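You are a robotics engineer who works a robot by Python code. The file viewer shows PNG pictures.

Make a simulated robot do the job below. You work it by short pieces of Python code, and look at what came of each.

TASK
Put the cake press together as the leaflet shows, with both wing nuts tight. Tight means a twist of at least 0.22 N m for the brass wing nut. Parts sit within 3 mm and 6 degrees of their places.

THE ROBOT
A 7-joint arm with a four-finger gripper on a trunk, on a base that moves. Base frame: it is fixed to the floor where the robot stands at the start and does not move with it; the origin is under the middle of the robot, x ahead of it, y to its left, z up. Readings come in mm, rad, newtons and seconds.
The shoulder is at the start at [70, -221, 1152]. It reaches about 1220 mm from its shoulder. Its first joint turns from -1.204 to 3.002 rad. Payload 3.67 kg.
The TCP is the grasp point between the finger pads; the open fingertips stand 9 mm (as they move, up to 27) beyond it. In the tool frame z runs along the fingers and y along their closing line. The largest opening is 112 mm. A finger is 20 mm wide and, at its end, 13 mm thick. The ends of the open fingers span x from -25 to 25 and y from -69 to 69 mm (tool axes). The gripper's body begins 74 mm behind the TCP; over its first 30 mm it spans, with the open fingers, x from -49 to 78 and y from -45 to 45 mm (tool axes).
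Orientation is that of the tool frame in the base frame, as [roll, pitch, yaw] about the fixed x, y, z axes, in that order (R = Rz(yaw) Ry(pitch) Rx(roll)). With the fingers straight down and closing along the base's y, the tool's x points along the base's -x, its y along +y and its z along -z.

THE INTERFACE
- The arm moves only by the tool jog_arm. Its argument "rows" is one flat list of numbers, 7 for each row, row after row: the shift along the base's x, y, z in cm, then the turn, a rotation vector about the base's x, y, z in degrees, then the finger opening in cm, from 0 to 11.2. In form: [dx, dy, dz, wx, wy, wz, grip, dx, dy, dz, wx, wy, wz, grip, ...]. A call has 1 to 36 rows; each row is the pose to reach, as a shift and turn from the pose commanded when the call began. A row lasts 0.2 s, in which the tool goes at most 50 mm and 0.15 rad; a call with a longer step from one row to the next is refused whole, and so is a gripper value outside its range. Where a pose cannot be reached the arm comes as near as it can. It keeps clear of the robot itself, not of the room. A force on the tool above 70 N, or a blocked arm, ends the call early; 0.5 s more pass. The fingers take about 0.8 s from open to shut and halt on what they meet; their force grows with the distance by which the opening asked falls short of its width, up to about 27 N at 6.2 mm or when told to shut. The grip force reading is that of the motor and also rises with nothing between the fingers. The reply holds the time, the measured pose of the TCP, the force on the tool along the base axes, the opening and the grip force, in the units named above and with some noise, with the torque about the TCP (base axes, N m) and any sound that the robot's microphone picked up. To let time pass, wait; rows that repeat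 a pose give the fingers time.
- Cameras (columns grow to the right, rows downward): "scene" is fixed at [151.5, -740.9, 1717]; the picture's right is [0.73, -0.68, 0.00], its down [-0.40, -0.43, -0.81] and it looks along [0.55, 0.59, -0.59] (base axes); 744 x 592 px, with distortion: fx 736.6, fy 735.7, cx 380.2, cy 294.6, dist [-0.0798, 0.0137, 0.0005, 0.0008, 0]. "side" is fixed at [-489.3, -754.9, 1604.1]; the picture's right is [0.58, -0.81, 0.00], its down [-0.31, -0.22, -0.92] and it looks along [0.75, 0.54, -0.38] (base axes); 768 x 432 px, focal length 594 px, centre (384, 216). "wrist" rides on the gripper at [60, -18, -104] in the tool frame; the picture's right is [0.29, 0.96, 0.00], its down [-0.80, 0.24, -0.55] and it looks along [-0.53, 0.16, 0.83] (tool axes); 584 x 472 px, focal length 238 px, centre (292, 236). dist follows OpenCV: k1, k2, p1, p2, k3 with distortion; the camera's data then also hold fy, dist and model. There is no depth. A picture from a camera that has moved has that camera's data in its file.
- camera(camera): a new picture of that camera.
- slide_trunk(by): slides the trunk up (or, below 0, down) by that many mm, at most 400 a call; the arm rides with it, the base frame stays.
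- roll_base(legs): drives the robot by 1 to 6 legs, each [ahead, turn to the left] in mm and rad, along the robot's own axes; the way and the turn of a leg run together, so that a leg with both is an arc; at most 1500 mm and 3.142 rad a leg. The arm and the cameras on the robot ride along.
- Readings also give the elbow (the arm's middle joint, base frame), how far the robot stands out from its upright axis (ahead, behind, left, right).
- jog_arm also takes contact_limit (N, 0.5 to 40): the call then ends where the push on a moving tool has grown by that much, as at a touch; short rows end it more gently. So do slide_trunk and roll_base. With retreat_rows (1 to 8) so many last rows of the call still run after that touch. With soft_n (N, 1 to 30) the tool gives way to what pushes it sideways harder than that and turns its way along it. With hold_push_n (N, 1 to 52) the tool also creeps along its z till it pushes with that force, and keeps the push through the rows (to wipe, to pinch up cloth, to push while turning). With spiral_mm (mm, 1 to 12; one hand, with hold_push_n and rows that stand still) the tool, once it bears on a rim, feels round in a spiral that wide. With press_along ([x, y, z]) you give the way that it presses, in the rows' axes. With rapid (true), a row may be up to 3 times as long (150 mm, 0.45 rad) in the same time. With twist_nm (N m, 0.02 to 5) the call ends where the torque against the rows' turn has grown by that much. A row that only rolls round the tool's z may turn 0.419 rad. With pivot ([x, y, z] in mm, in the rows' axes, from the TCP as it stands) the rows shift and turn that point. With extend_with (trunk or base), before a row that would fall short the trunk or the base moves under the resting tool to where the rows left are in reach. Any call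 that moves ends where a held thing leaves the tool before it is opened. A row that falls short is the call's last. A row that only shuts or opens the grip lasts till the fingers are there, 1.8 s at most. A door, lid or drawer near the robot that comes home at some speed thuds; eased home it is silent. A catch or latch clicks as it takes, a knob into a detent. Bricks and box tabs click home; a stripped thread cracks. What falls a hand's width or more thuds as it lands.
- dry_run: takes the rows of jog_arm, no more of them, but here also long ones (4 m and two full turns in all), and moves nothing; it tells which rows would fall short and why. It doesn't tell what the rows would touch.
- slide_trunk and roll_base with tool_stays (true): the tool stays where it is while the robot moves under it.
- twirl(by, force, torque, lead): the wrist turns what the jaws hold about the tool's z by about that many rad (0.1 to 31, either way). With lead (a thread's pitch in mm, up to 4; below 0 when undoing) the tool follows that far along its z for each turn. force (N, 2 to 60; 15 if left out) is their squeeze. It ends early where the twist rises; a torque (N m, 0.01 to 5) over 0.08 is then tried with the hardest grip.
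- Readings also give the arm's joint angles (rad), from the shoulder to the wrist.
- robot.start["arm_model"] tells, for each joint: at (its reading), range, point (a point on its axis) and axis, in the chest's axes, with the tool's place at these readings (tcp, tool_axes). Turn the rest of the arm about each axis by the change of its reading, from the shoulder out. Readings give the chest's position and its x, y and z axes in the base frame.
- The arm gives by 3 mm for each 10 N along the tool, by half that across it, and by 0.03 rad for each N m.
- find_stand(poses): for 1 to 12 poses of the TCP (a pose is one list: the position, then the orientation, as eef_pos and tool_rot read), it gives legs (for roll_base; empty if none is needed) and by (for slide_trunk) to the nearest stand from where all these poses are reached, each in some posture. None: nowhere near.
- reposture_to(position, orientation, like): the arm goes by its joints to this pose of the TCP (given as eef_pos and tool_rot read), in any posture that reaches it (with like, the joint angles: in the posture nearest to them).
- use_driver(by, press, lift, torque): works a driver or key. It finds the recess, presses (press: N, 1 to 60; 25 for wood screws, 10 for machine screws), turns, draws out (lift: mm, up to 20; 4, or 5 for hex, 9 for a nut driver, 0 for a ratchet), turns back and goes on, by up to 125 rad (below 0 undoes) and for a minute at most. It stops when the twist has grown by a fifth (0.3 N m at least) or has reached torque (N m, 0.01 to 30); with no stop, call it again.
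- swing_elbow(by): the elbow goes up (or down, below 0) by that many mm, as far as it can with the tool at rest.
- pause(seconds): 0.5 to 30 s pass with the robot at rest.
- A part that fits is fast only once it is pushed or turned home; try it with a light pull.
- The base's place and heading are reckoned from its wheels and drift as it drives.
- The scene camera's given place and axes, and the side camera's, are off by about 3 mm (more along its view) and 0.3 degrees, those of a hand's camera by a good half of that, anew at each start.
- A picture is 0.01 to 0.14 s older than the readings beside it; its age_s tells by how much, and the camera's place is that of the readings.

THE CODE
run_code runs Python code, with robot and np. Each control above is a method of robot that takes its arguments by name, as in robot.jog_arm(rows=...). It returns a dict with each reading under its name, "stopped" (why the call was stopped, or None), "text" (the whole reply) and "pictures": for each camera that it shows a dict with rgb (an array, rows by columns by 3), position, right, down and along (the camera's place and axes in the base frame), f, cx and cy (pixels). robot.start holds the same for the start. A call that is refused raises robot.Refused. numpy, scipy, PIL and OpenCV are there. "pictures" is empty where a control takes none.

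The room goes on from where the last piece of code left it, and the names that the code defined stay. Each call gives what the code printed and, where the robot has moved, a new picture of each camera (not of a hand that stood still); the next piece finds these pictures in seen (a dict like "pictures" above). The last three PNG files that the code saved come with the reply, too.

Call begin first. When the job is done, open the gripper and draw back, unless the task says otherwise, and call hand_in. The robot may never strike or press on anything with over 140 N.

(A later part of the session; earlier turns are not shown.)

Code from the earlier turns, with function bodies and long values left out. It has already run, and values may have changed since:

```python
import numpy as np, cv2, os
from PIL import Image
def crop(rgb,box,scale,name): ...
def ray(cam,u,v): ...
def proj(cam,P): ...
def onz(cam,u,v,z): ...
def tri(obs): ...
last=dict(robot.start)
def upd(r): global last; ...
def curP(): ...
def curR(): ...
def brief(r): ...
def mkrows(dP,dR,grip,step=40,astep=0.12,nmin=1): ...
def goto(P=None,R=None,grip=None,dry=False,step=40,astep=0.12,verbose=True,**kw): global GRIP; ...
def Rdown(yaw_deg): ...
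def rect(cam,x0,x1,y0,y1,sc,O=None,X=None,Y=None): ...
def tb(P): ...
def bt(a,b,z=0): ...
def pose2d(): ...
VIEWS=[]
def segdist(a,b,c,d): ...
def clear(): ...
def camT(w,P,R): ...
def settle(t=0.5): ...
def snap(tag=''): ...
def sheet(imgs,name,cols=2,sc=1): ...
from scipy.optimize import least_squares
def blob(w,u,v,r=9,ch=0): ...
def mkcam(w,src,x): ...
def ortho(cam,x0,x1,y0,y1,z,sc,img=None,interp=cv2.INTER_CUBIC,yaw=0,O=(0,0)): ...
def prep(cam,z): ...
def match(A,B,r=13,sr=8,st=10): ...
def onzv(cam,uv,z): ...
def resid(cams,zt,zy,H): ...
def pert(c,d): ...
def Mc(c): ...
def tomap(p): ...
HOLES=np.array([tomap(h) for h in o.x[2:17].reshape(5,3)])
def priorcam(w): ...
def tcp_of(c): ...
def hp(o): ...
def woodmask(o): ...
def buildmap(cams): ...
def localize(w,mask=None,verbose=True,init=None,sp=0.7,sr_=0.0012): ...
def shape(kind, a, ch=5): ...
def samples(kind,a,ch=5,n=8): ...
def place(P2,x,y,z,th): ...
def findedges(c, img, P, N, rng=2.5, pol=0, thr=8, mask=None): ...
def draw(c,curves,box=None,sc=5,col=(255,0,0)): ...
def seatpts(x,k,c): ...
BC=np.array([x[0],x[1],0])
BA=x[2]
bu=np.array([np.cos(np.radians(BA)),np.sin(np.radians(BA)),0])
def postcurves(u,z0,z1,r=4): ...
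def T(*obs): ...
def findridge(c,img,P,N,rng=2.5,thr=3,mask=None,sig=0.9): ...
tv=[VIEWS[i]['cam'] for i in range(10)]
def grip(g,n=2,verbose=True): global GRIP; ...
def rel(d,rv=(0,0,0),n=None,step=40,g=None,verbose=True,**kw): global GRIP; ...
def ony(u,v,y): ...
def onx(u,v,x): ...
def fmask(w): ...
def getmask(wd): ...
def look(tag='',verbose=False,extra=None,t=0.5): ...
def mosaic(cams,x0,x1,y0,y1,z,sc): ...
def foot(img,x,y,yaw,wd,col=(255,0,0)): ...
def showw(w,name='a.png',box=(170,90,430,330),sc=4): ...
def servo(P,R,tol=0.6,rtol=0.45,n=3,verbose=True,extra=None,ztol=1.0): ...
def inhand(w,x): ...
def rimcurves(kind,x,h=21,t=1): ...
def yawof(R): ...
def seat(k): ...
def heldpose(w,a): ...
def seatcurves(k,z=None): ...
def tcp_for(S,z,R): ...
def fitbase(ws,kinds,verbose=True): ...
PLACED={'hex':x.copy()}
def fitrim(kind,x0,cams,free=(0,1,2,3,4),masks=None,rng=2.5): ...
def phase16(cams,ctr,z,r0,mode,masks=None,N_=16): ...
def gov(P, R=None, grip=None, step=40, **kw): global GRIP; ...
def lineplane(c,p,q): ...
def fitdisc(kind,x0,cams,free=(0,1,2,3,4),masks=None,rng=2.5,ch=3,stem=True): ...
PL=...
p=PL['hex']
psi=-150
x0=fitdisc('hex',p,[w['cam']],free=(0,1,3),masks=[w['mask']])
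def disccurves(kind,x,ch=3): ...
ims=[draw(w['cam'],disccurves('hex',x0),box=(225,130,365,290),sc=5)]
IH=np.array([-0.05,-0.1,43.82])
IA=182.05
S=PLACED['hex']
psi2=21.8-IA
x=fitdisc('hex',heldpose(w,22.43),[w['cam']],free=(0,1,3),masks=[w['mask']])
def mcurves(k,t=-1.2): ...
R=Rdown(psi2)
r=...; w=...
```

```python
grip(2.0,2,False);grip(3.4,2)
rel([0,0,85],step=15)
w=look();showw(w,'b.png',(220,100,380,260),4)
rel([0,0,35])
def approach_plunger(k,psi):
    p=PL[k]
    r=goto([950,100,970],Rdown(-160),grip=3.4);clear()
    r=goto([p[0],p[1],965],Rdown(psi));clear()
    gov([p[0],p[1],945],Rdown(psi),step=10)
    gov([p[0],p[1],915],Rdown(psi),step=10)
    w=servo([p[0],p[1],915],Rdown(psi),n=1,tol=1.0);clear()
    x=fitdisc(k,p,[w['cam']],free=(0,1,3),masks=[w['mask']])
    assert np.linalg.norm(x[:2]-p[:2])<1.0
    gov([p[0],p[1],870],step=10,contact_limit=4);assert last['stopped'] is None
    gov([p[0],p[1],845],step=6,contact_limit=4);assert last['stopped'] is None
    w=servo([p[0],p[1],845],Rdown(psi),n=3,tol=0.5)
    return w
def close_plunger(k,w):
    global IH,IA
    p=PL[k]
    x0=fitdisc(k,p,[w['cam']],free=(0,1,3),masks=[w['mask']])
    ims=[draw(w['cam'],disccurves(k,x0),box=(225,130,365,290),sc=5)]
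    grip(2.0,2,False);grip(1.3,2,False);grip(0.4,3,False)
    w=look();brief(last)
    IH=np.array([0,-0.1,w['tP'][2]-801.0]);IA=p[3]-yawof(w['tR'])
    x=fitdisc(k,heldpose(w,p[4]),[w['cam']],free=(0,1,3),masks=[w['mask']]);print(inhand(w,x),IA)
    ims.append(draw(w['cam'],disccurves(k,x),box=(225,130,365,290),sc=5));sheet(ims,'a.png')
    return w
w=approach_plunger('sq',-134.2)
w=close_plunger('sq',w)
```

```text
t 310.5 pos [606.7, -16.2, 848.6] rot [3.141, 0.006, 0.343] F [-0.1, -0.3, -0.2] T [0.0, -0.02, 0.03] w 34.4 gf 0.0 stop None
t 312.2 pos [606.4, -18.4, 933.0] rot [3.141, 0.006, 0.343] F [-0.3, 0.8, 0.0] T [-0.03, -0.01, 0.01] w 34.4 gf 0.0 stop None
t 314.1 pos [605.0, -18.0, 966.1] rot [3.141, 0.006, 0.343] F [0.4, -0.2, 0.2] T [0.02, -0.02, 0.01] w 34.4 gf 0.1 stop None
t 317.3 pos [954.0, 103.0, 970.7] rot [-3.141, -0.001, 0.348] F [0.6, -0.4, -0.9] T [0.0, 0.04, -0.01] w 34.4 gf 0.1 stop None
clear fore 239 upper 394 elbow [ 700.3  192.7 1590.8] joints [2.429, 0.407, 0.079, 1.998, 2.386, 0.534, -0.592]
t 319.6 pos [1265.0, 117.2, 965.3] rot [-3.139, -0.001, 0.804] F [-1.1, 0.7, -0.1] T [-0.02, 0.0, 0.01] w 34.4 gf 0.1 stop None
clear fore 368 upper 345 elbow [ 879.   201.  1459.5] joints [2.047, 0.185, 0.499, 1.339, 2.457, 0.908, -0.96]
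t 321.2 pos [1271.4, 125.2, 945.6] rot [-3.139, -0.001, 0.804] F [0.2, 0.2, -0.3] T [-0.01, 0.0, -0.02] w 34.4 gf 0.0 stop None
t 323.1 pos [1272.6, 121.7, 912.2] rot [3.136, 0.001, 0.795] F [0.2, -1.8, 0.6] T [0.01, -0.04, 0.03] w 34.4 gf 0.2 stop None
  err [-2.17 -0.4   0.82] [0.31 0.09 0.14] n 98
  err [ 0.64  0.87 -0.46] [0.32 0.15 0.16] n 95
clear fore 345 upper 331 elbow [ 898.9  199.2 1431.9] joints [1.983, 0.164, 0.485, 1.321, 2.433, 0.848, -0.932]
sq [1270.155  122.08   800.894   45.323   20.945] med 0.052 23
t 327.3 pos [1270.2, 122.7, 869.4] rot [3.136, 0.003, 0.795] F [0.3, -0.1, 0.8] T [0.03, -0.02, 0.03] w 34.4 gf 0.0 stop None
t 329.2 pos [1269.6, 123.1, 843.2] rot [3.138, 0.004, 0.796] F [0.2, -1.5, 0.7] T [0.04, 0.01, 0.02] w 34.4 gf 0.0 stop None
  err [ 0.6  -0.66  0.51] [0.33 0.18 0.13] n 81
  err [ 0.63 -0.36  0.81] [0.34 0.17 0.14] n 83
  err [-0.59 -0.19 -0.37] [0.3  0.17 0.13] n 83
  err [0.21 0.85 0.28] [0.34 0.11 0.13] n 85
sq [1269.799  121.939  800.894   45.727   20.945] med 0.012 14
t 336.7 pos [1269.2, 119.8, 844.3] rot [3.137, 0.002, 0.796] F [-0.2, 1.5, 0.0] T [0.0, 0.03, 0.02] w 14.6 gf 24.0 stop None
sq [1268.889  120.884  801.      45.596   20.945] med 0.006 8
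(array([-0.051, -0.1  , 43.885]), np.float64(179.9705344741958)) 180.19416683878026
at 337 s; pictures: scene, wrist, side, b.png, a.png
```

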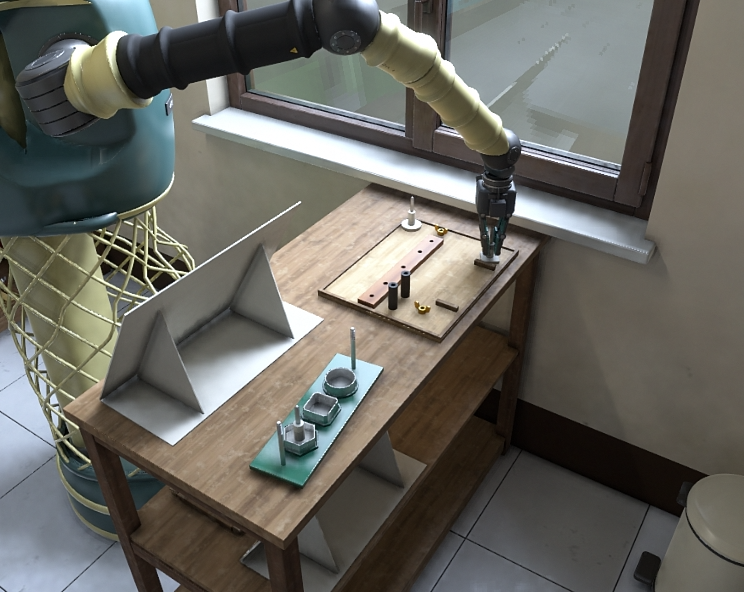

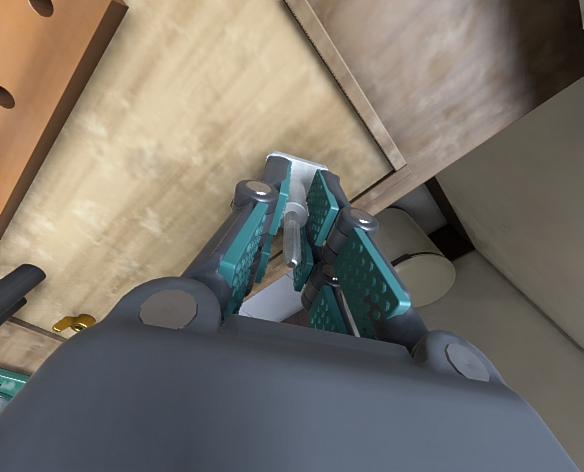

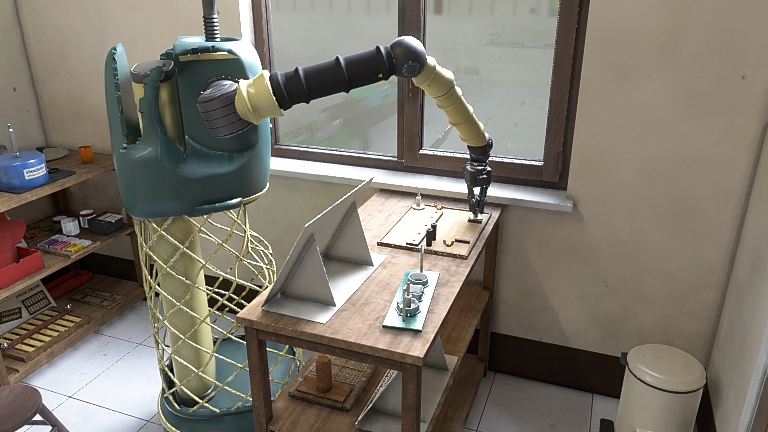

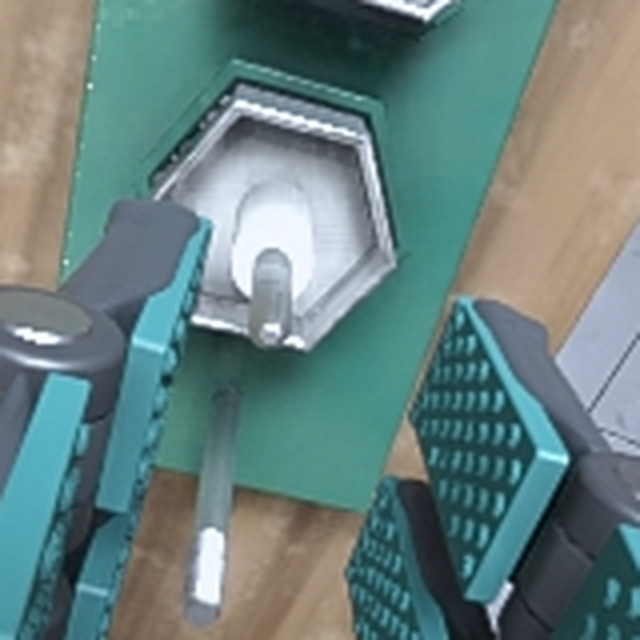

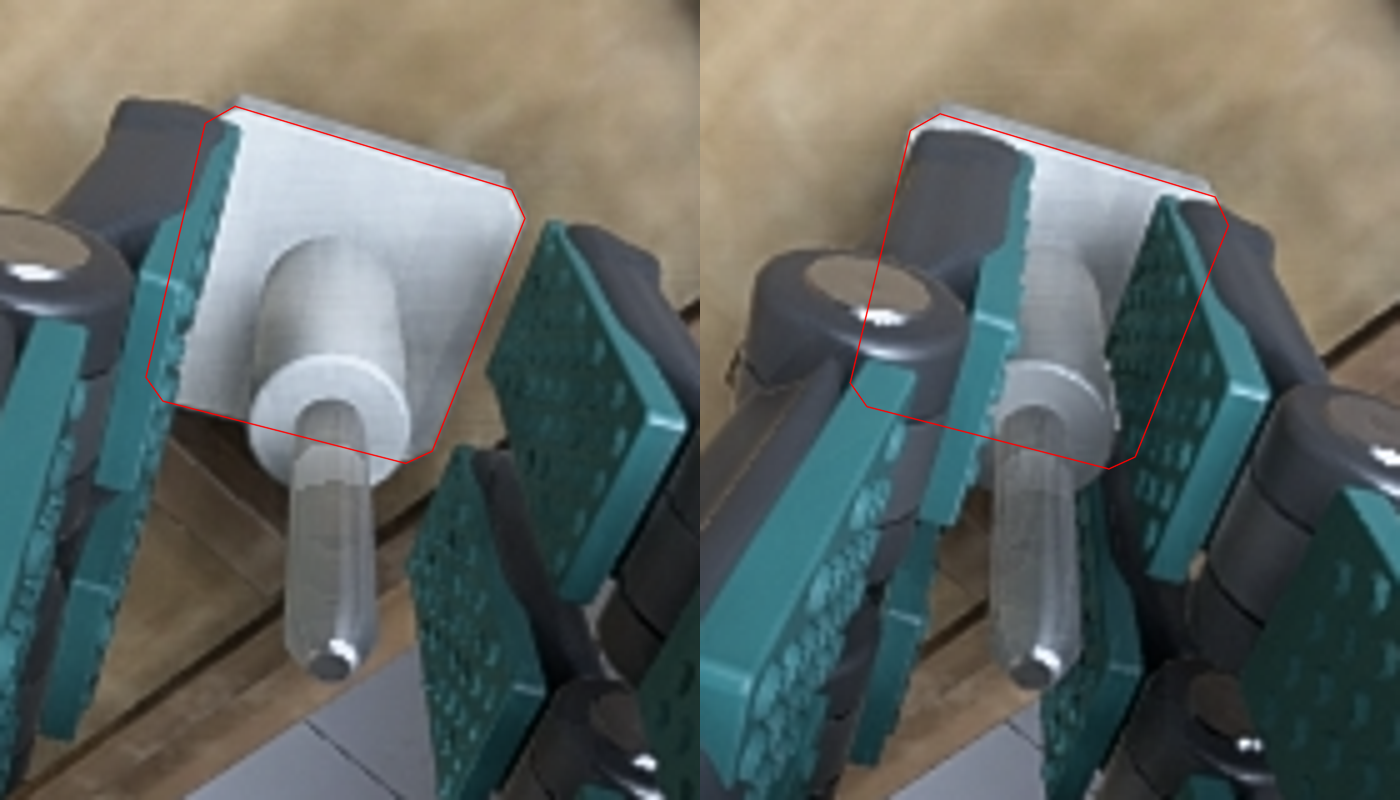

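```python
IA=180.0
def place_plunger(k,psi2):
    S=seat(k);R=Rdown(psi2);a=PL[k][4]
    r=goto([950,100,980],R);clear()
    r=goto([S[0],S[1],975],R);clear()
    gov([S[0],S[1],955],R,step=10)
    gov([S[0],S[1],890],R,step=15);clear()
    gov(tcp_for(S,872,R),step=4)
    w=servo(tcp_for(S,871.5,R),R,tol=0.45,n=4)
    ims=[draw(w['cam'],mcurves(k)+disccurves(k,heldpose(w,a)),box=(225,120,365,290),sc=5)]
    r=rel([0,0,-8],n=8,contact_limit=3)
    w=look();print(w['tP'],heldpose(w,a)[:2]-S[:2])
    if r['stopped'] is None:
        d=tcp_for(S,846,R)-w['tP'];d[:2]*=0.7
        r=rel(d,n=14,contact_limit=3)
        w=look();print(w['tP'],heldpose(w,a)[:2]-S[:2])
    brief(last)
    ims.append(draw(w['cam'],mcurves(k),box=(225,120,365,290),sc=5));sheet(ims,'a.png')
    return w
r=rel([1.5,0.5,18],n=4,contact_limit=5);assert r['stopped'] is None
r=rel([0,0,115])
w=place_plunger('sq',21.7-IA)
```

```text
t 337.9 pos [1272.8, 121.0, 862.0] rot [3.134, 0.001, 0.796] F [-0.3, 0.8, -0.7] T [0.0, -0.02, 0.01] w 14.6 gf 24.2 stop None
t 339.6 pos [1272.0, 120.5, 975.8] rot [3.137, 0.003, 0.798] F [0.6, 0.3, -0.4] T [0.0, -0.01, -0.02] w 14.6 gf 24.5 stop None
t 342.1 pos [949.9, 101.4, 981.9] rot [3.141, 0.002, 0.381] F [-0.1, 0.6, -1.2] T [-0.06, 0.02, 0.01] w 14.6 gf 24.1 stop None
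clear fore 245 upper 396 elbow [ 685.9  194.8 1594.8] joints [2.452, 0.424, 0.082, 2.004, 2.375, 0.562, -0.62]
t 344.9 pos [674.5, 9.8, 972.7] rot [-3.139, 0.003, 0.37] F [0.2, -0.9, -0.8] T [0.0, -0.02, 0.01] w 14.4 gf 23.6 stop None
clear fore 253 upper 402 elbow [ 458.   185.8 1589.1] joints [2.779, 0.749, -0.415, 2.08, 2.189, 0.572, -0.941]
t 346.9 pos [676.6, 11.2, 953.9] rot [-3.14, -0.001, 0.379] F [0.8, 0.0, -0.5] T [0.02, -0.01, 0.0] w 14.4 gf 24.0 stop None
t 348.9 pos [674.0, 11.5, 889.6] rot [3.138, -0.003, 0.379] F [0.1, 0.7, -0.6] T [-0.03, -0.02, -0.01] w 14.4 gf 23.3 stop None
clear fore 212 upper 382 elbow [ 504.9  143.5 1542.6] joints [2.574, 0.768, -0.375, 2.051, 2.11, 0.415, -0.873]
t 350.7 pos [676.1, 11.4, 872.0] rot [3.14, -0.003, 0.379] F [0.2, -0.6, -0.1] T [0.03, -0.02, 0.01] w 14.4 gf 23.6 stop None
  err [-0.31 -0.39 -1.4 ] [ 0.09  0.17 -0.02] n 206
  err [ 0.24 -0.55  0.12] [ 0.09  0.18 -0.02] n 206
  err [-0.21  0.78 -0.13] [ 0.08  0.18 -0.02] n 206
  err [-0.23  0.79 -0.11] [ 0.08  0.17 -0.02] n 210
  err [0.76 0.67 0.6 ] [ 0.08  0.18 -0.02] n 206
t 357.1 pos [672.9, 11.8, 862.9] rot [3.14, -0.004, 0.379] F [1.2, 0.9, -0.5] T [-0.01, -0.06, -0.07] w 14.4 gf 23.8 stop None
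[672.632  10.618 864.561] [-2.132 -0.306]
t 360.7 pos [674.8, 12.7, 847.5] rot [3.14, -0.001, 0.379] F [-1.3, 0.0, -0.9] T [-0.04, 0.07, -0.02] w 14.4 gf 23.8 stop stopped in row 13: the force on the tool changed by as much as was asked; the commanded pose now lies on the row's line, as far along as the tool got
[676.456  11.442 848.06 ] [1.524 0.505]
t 361.2 pos [674.8, 12.7, 847.5] rot [3.14, -0.001, 0.379] F [-2.1, -0.1, -0.8] T [-0.04, 0.09, -0.01] w 14.4 gf 23.2 stop None
at 361 s; pictures: scene, wrist, side, a.png
```

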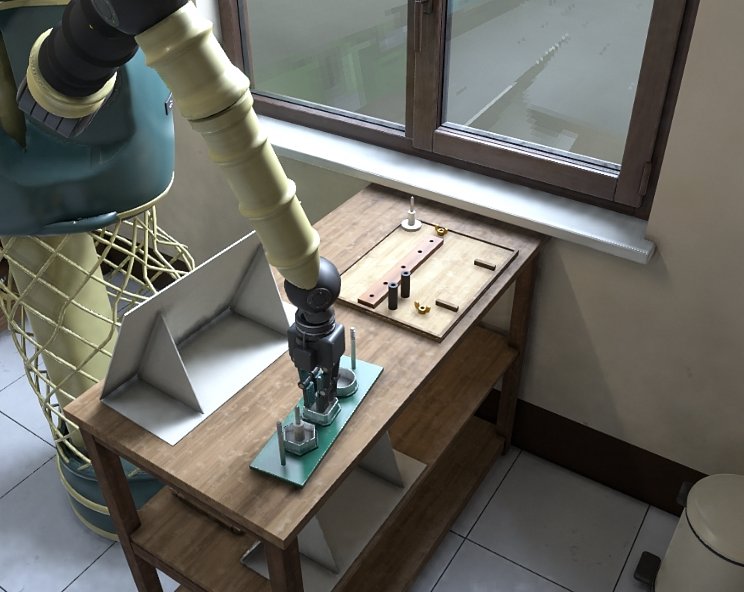

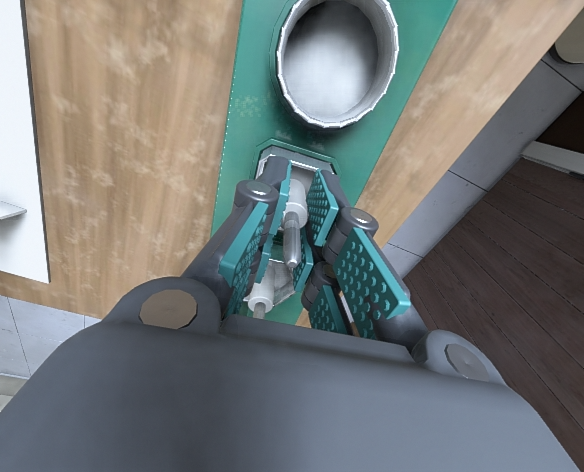

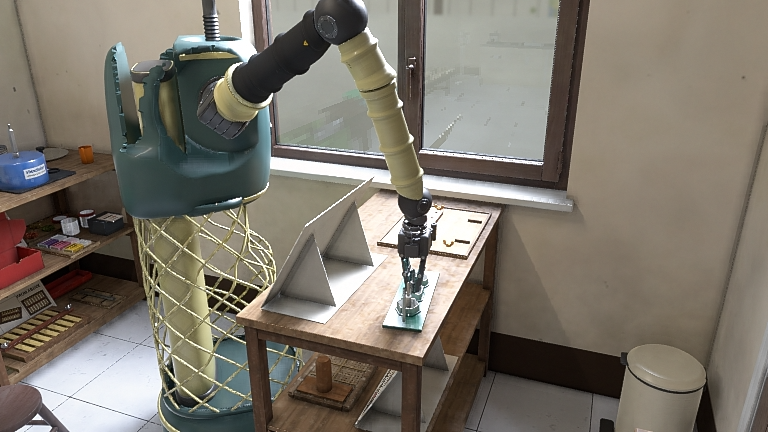

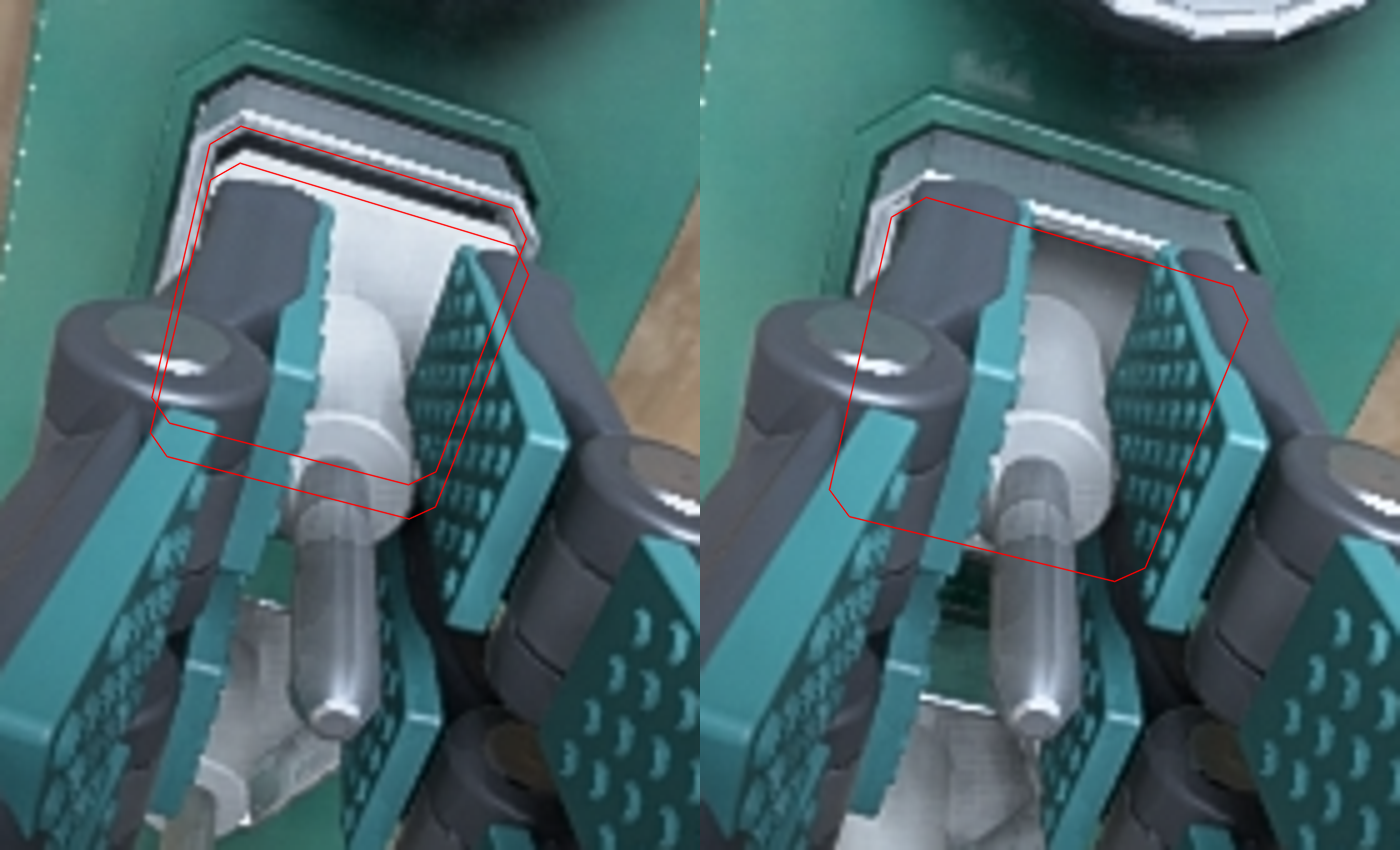

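```python
def center(S,tol=0.4,n=6,zoff=0):
    for i in range(n+1):
        w=look();e=(w['tP']+w['tR'].apply(IH))[:2]-S[:2];print('  off',e.round(2),'z',w['tP'][2].round(1),last['ft_force'])
        if np.linalg.norm(e)<tol or i==n: break
        rel([-e[0]*.6,-e[1]*.6,zoff if i==0 else 0],verbose=False)
    return w
w=center(seat('sq'),zoff=0.3)
grip(2.0,2,False);grip(3.4,2)
rel([0,0,85],step=15)
w=look();showw(w,'b.png',(220,60,380,300),4)
for k,a in (('hex',24.6),('sq',23.1),('rd',26.66)):
    S=seat(k);x=fitrim(k,[S[0],S[1],816.5,BA,a],[w['cam']],free=(0,1,3),masks=[w['mask']]);print(x[:2]-S[:2])
rel([0,0,35])
```

```text
off [1.53 0.5 ] z 848.1 [-2.3, -0.4, -1.0]
  off [0.74 0.63] z 848.4 [0.4, 0.0, -0.8]
  off [0.65 0.61] z 848.3 [-0.4, -0.7, -0.8]
  off [ 0.45 -0.07] z 848.0 [-0.6, -0.7, 1.0]
  off [-0.35  0.12] z 848.0 [0.8, -0.4, 2.3]
t 366.9 pos [673.9, 12.0, 846.7] rot [3.14, -0.004, 0.379] F [-0.2, -0.4, 0.7] T [-0.03, 0.01, -0.01] w 33.4 gf 0.0 stop None
t 368.5 pos [673.9, 12.0, 931.0] rot [3.138, -0.004, 0.379] F [-0.3, -1.4, 0.7] T [-0.02, -0.03, 0.0] w 33.4 gf 0.1 stop None
hex [606.582 -16.17  816.5    22.239  24.6  ] med 0.227 31
[ 0.576 -0.197]
sq [675.366  11.457 816.5    21.897  23.1  ] med 0.081 29
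[0.44  0.485]
rd [743.993  37.837 816.5    21.354  26.66 ] med 0.231 50
[ 0.147 -0.081]
t 370.4 pos [672.2, 11.8, 968.5] rot [3.14, -0.004, 0.379] F [0.2, -0.1, 0.1] T [0.0, -0.02, -0.01] w 33.4 gf 0.1 stop None
at 370 s; pictures: scene, wrist, side, b.png
```

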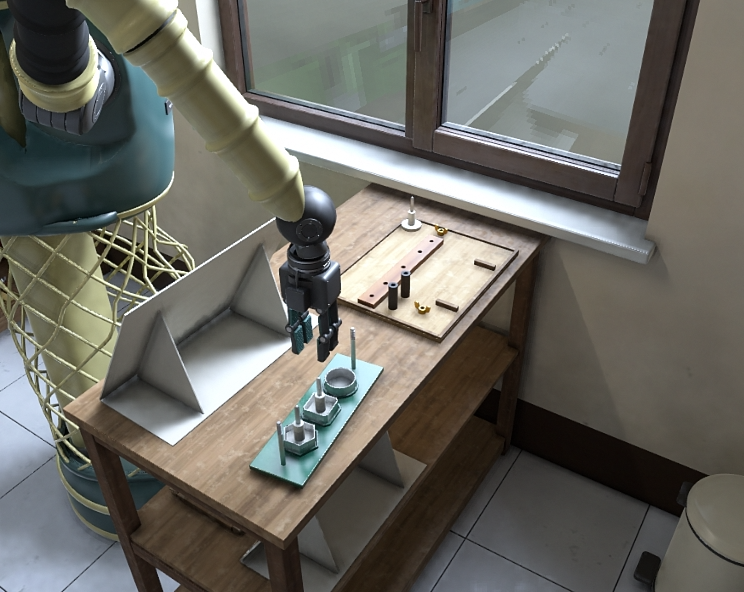

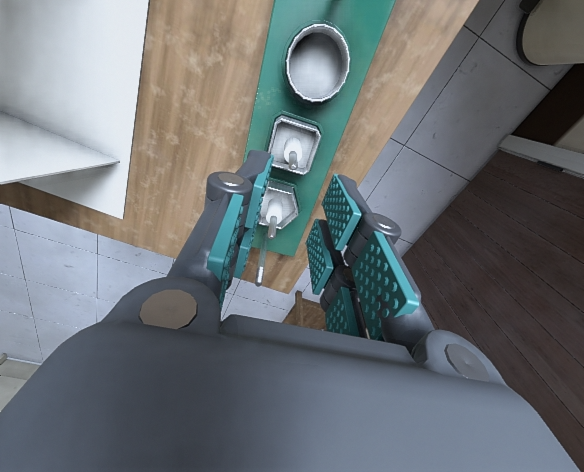

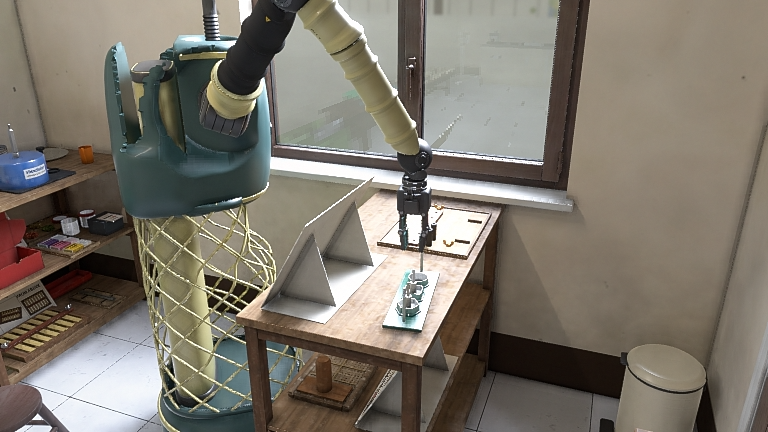

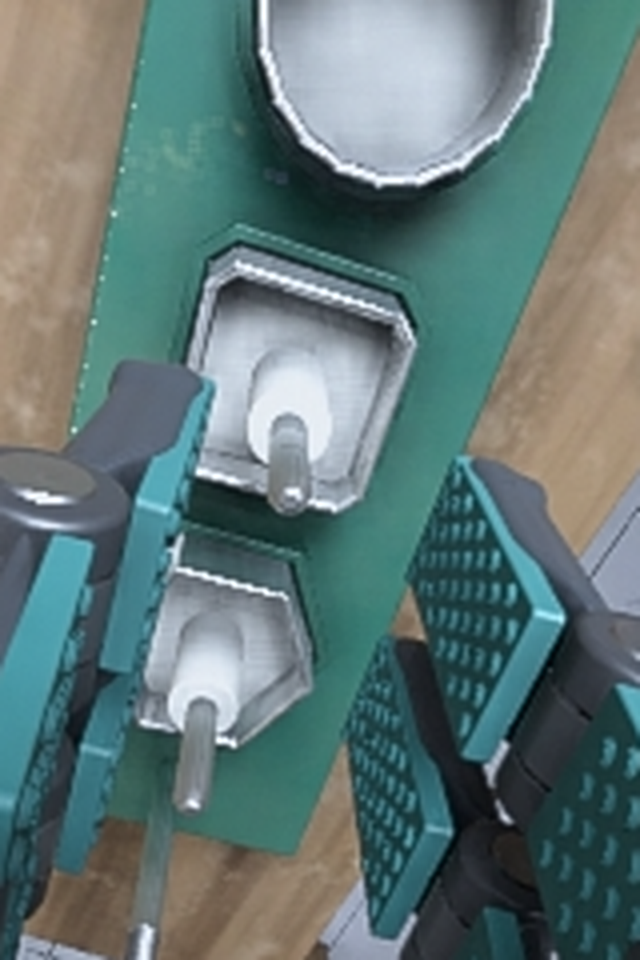

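```python
def phaseB(cams,ctr,z,r0,N_):
    t=np.radians(np.arange(0,360,2.5));N=np.c_[np.cos(t),np.sin(t),0*t];out=[]
    for c in cams:
        P=np.array([ctr[0],ctr[1],z])+N*r0
        e,n,ok=findedges(c,c['rgb'][...,2].astype(float),P,N,2,-1,15)
        if ok.sum()<50: continue
        rr=np.linalg.norm(onzv(c,e,z)[:,:2]-ctr[:2],axis=1);ok&=abs(rr-np.median(rr[ok]))<0.7;rr=rr[ok];tt=t[ok]
        A=np.c_[np.ones(len(tt)),np.cos(tt),np.sin(tt),np.cos(2*tt),np.sin(2*tt),np.cos(N_*tt),np.sin(N_*tt)]
        co=np.linalg.lstsq(A,rr,rcond=None)[0];out.append((np.hypot(co[-2],co[-1]).round(2),(np.degrees(np.arctan2(co[-1],co[-2]))/N_%(360/N_)).round(1)))
    return np.array(out).tolist()
for N_ in (16,20,24): print(N_,phaseB([VIEWS[i]['cam'] for i in (5,8,1)],PL['rd'],801,24.55,N_))
w=approach_plunger('rd',-160)
w=close_plunger('rd',w)
```

```text
16 [[0.03, 7.0], [0.02, 17.7], [0.03, 15.3]]
20 [[0.09, 5.7], [0.09, 5.4], [0.08, 7.3]]
24 [[0.03, 14.9], [0.01, 12.5], [0.03, 6.9]]
t 373.2 pos [952.3, 98.1, 967.5] rot [3.138, 0.0, 0.351] F [0.0, -0.2, 0.8] T [-0.01, -0.02, 0.0] w 33.4 gf 0.0 stop None
clear fore 239 upper 392 elbow [ 695.4  188.5 1586.3] joints [2.424, 0.421, 0.082, 1.991, 2.363, 0.541, -0.583]
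t 375.8 pos [1245.6, 345.2, 965.4] rot [3.136, 0.001, 0.351] F [0.6, -0.4, -0.6] T [0.02, -0.01, 0.03] w 33.4 gf 0.1 stop None
clear fore 394 upper 395 elbow [ 920.9  307.7 1540.2] joints [2.21, -0.016, 0.534, 1.707, 2.456, 0.693, -0.148]
t 377.3 pos [1241.1, 344.4, 945.6] rot [-3.137, 0.004, 0.343] F [-0.2, -0.1, -0.7] T [-0.01, 0.01, 0.02] w 33.4 gf 0.0 stop None
t 379.0 pos [1244.6, 344.5, 915.5] rot [-3.137, 0.004, 0.343] F [0.1, 0.5, -0.3] T [-0.02, 0.02, -0.02] w 33.4 gf 0.1 stop None
  err [-1.02  0.87 -0.84] [-0.14 -0.2   0.16] n 205
  err [-0.49  0.63  0.66] [-0.13 -0.2   0.17] n 209
clear fore 368 upper 383 elbow [ 941.5  303.6 1505.1] joints [2.142, -0.04, 0.501, 1.691, 2.433, 0.632, -0.131]
rd [1243.235  344.483  800.851    0.      24.554] med 0.111 32
t 383.4 pos [1240.4, 343.6, 871.7] rot [-3.137, 0.004, 0.343] F [1.2, 1.0, -0.3] T [0.01, 0.01, 0.02] w 33.4 gf 0.2 stop None
t 385.5 pos [1244.3, 346.1, 843.3] rot [-3.139, 0.004, 0.343] F [0.5, 0.2, -0.8] T [0.02, -0.04, -0.01] w 33.4 gf 0.1 stop None
  err [-0.7  -0.35  0.84] [-0.12 -0.21  0.17] n 174
  err [-0.76 -0.29  0.84] [-0.13 -0.21  0.18] n 174
  err [-0.8  -0.06  0.05] [-0.13 -0.2   0.18] n 176
  err [0.56 0.22 0.26] [-0.14 -0.19  0.17] n 178
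rd [1243.005  344.452  800.851    0.      24.554] med 0.236 17
t 392.5 pos [1243.5, 344.1, 843.3] rot [-3.139, 0.004, 0.343] F [0.0, -0.4, 0.8] T [-0.03, 0.0, -0.01] w 14.5 gf 23.4 stop None
rd [1242.559  344.394  801.001    0.      24.554] med 0.147 10
(array([-0.155,  0.229, 43.236]), np.float64(160.15008445233477)) 160.15008445233477
at 393 s; pictures: scene, wrist, side, a.png
```

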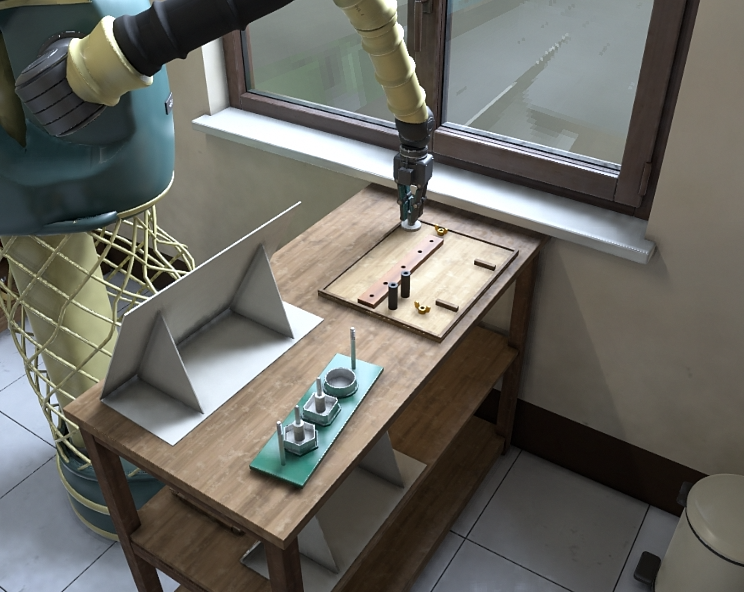

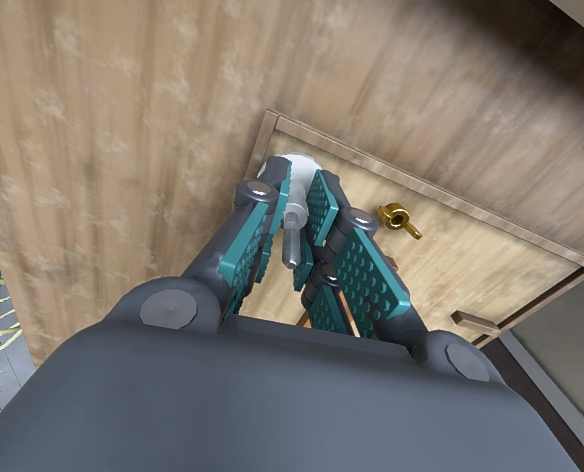

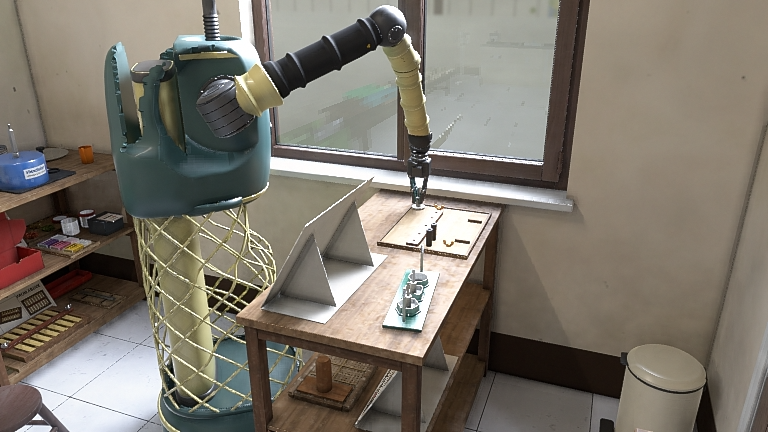

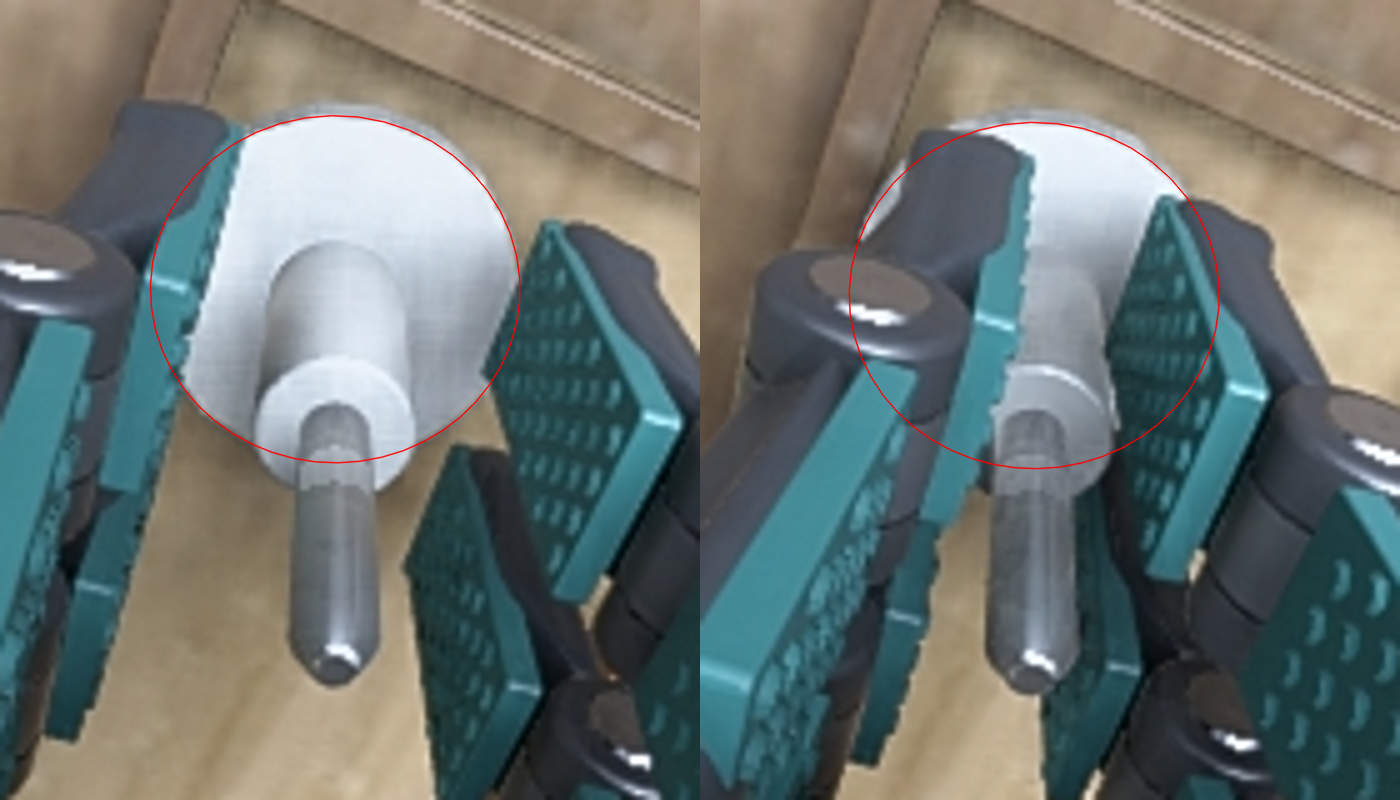

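```python
r=rel([0,0,18],n=4,contact_limit=5);assert r['stopped'] is None
r=rel([0,0,115])
r=goto([1050,170,980],Rdown(-155))
w=place_plunger('rd',-153.3)
```

```text
t 393.8 pos [1242.9, 344.1, 860.8] rot [-3.137, 0.003, 0.343] F [-0.7, -0.3, 0.0] T [0.0, 0.01, -0.01] w 14.5 gf 23.2 stop None
t 395.5 pos [1244.3, 346.7, 979.2] rot [-3.14, 0.001, 0.345] F [0.2, -0.3, 0.1] T [0.0, -0.04, 0.01] w 14.5 gf 23.3 stop None
t 397.4 pos [1051.8, 169.1, 976.2] rot [-3.14, -0.007, 0.438] F [-0.8, -0.5, -0.9] T [-0.02, 0.0, 0.0] w 14.5 gf 23.0 stop None
t 399.3 pos [948.9, 100.8, 980.4] rot [-3.138, 0.005, 0.462] F [0.5, -0.8, -1.0] T [-0.04, 0.03, 0.05] w 14.5 gf 23.2 stop None
clear fore 245 upper 386 elbow [ 648.6  162.3 1570.1] joints [2.429, 0.534, 0.169, 2.0, 2.192, 0.653, -0.564]
t 401.1 pos [741.3, 35.4, 975.3] rot [3.136, 0.002, 0.474] F [1.2, -0.5, -0.7] T [0.02, 0.02, -0.01] w 14.5 gf 23.6 stop None
clear fore 246 upper 395 elbow [ 465.6  170.6 1568.4] joints [2.726, 0.787, -0.234, 2.108, 2.037, 0.646, -0.798]
t 403.2 pos [746.0, 37.5, 952.5] rot [3.134, 0.001, 0.463] F [-0.4, -0.2, 0.8] T [0.04, 0.01, 0.04] w 14.5 gf 22.9 stop None
t 405.2 pos [743.8, 38.0, 889.8] rot [-3.14, -0.001, 0.464] F [-0.2, 1.1, -0.5] T [0.01, 0.0, 0.04] w 14.5 gf 23.0 stop None
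clear fore 204 upper 373 elbow [ 516.2  127.2 1526.8] joints [2.51, 0.782, -0.188, 2.068, 1.944, 0.501, -0.7]
t 407.2 pos [744.2, 37.5, 871.2] rot [3.142, -0.001, 0.464] F [-0.2, 0.0, 0.0] T [-0.01, -0.01, 0.0] w 14.5 gf 23.2 stop None
  err [-0.06  0.41 -0.87] [-0.1  -0.01  0.17] n 209
t 409.8 pos [745.1, 37.8, 863.3] rot [-3.14, -0.001, 0.462] F [0.1, 0.7, -0.8] T [0.02, -0.01, 0.0] w 14.5 gf 22.9 stop None
[745.023  37.999 864.849] [1.106 0.24 ]
t 413.8 pos [744.9, 36.8, 847.0] rot [-3.14, -0.001, 0.462] F [0.5, 0.2, 1.6] T [0.04, 0.0, -0.03] w 14.5 gf 22.9 stop stopped in row 14: the force on the tool changed by as much as was asked; the commanded pose now lies on the row's line, as far along as the tool got
[743.297  37.718 847.777] [-0.618 -0.05 ]
t 414.3 pos [745.1, 37.6, 846.2] rot [-3.14, -0.001, 0.462] F [0.3, -0.5, -0.6] T [0.0, 0.01, 0.0] w 14.5 gf 23.2 stop None
at 414 s; pictures: scene, wrist, side, a.png
```

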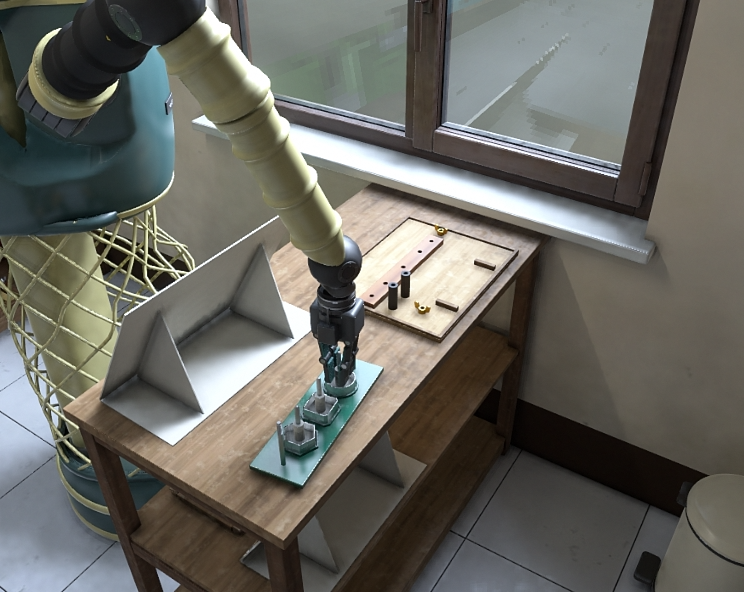

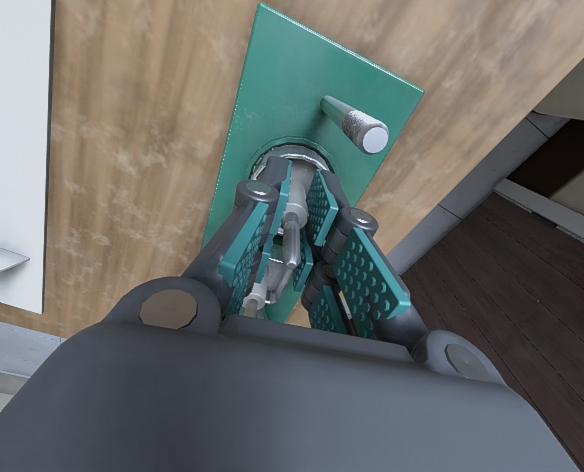

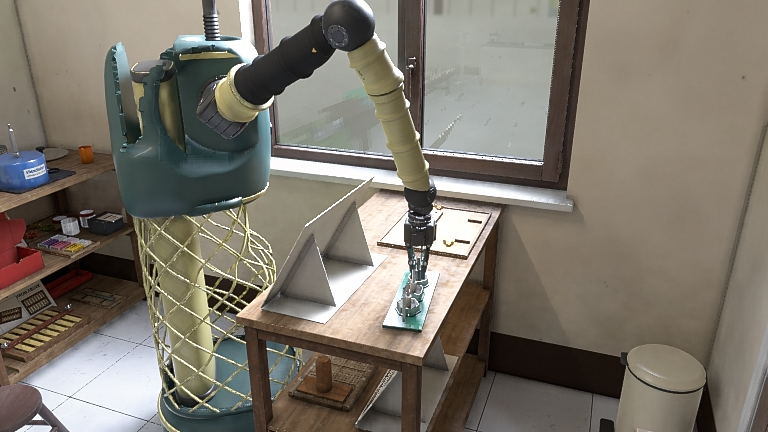

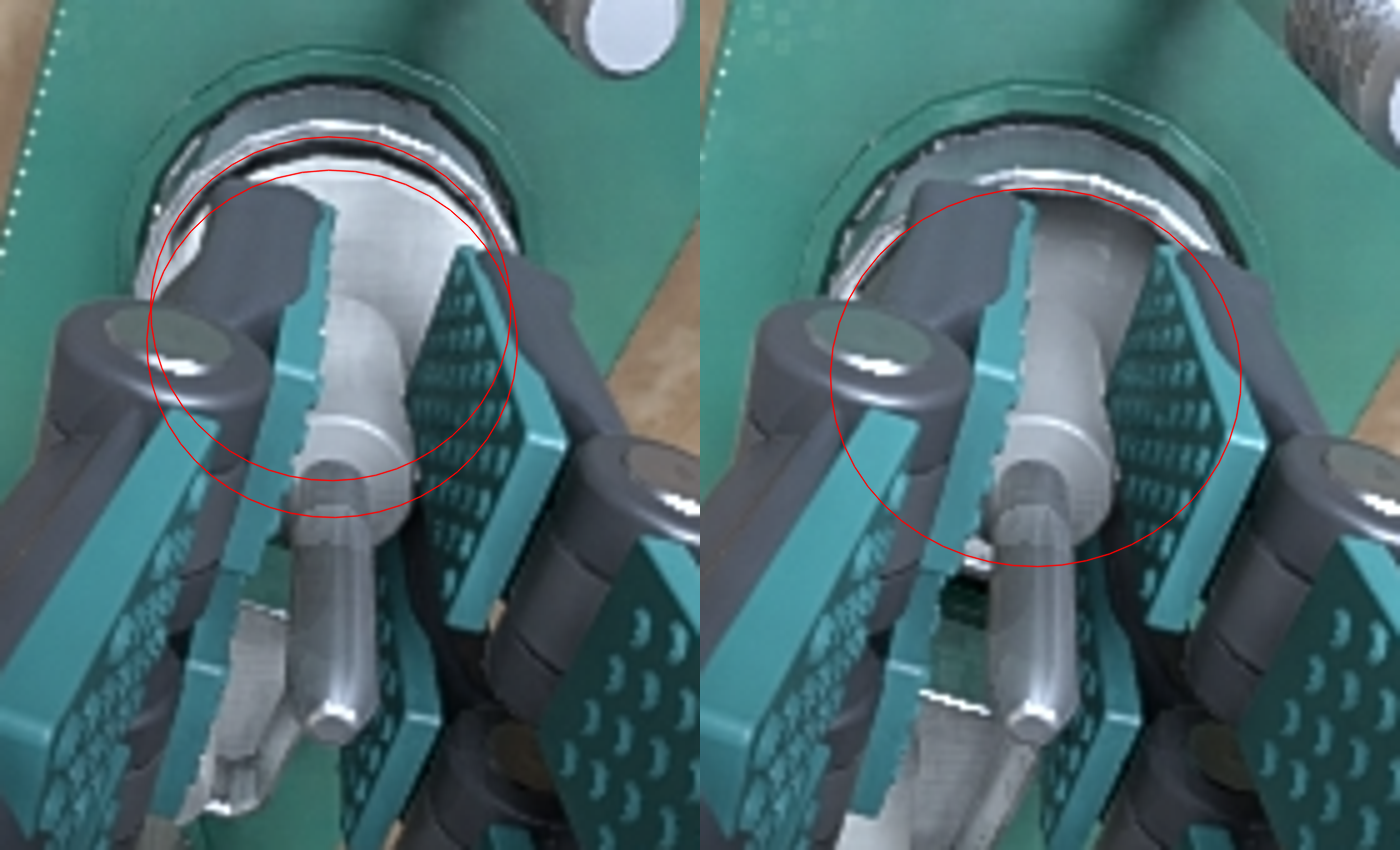

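```python
w=center(seat('rd'),zoff=0.2,n=4)
grip(2.0,2,False);grip(3.4,2)
rel([0,0,85],step=15)
w=look();showw(w,'b.png',(220,40,380,300),4)
rel([0,0,30])
def fitcircle(x0,cams,free=(0,1,2,3),masks=None,rng=2.0,pol=1,thr=3,ch=None,side=None,verbose=True):
    x=np.array(x0,float);x0=x.copy();free=list(free)
    t=np.radians(np.arange(0,360,15));N=np.c_[np.cos(t),np.sin(t),0*t]
    pts=lambda x:x[:3]+N*x[3]
    for it in range(4):
        P=pts(x);E=[]
        for i,c in enumerate(cams):
            img=c['rgb'].mean(2) if ch is None else c['rgb'][...,ch].astype(float)
            e,n,ok=findedges(c,img,P,N,rng if it<2 else 1.2,pol,thr,None if masks is None else masks[i])
            if side=='far': ok&=((c['position']-P)*N).sum(1)<0
            E.append((c,e,n,ok))
        def f(y):
            z=x.copy();z[free]=y;P=pts(z)
            return np.concatenate([((proj(c,P)-e)*n).sum(1)[ok] for c,e,n,ok in E]+[(y-x0[free])*0.1])
        oo=least_squares(f,x[free],loss='soft_l1',f_scale=.2);x[free]=oo.x
    if verbose: print('circle',x,'med',np.median(abs(oo.fun)).round(3),len(oo.fun))
    return x
SP=[]
for p in ([982.4,144.4,849.5],[1031.4,156.4,849.5]):
    SP.append(fitcircle(p+[4.8],tv));fitcircle(p+[10],tv,side='far',thr=10)
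for j in range(5): fitcircle(list(HOLES[j])+[5],tv,ch=0,thr=10)
pv=[v for v in VIEWS if v['tP'][2]<940 and np.linalg.norm(v['tP'][:2]-seat('rd')[:2])<8] if False else [v for v in VIEWS[18:] if 'tP' in v and v['tP'][2]<960 and np.linalg.norm(v['tP'][:2]-seat('rd')[:2])<8]
pp=BC+128*bu
fitcircle([pp[0],pp[1],890,3],[v['cam'] for v in pv],masks=[v['mask'] for v in pv],pol=-1,rng=3,thr=5);print(pp)
fitcircle([pp[0],pp[1],889,4],[v['cam'] for v in pv],masks=[v['mask'] for v in pv],pol=-1,rng=3,thr=5,ch=0,side='far');
```

```text
off [-0.54  0.03] z 847.8 [-0.4, -0.6, -0.2]
  off [-0.49  0.02] z 847.8 [0.0, -1.2, -1.3]
  off [-0.11 -0.14] z 847.5 [-0.2, 0.2, 1.5]
t 418.6 pos [743.0, 36.9, 845.0] rot [-3.14, -0.002, 0.462] F [-0.7, -0.4, -0.4] T [-0.02, -0.01, 0.0] w 33.4 gf 0.0 stop None
t 420.3 pos [744.1, 37.7, 931.2] rot [-3.14, -0.002, 0.462] F [0.7, -0.2, 0.7] T [-0.02, 0.01, 0.01] w 33.4 gf 0.2 stop None
t 421.9 pos [744.3, 39.0, 963.0] rot [-3.14, -0.001, 0.462] F [0.0, 1.3, 0.5] T [-0.02, 0.0, 0.02] w 33.4 gf 0.1 stop None
circle [982.679 144.349 849.445   4.376] med 0.164 172
circle [982.427 144.351 850.199   9.731] med 0.038 87
circle [1031.282  156.238  849.608    4.441] med 0.177 220
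circle [1030.913  156.173  849.877    9.786] med 0.059 95
circle [966.221 190.892 806.205   4.496] med 0.115 168
circle [1018.582  203.588  806.083    5.001] med 0.064 220
circle [1090.416  221.157  806.039    5.022] med 0.065 244
circle [1162.206  238.741  806.04     5.033] med 0.094 244
circle [1214.668  251.46   805.964    4.518] med 0.092 220
circle [794.233  57.711 891.424   2.965] med 0.129 483
[794.139  57.58    0.   ]
circle [794.557  58.207 891.403   3.472] med 0.314 228
at 422 s; pictures: scene, wrist, side, b.png
```

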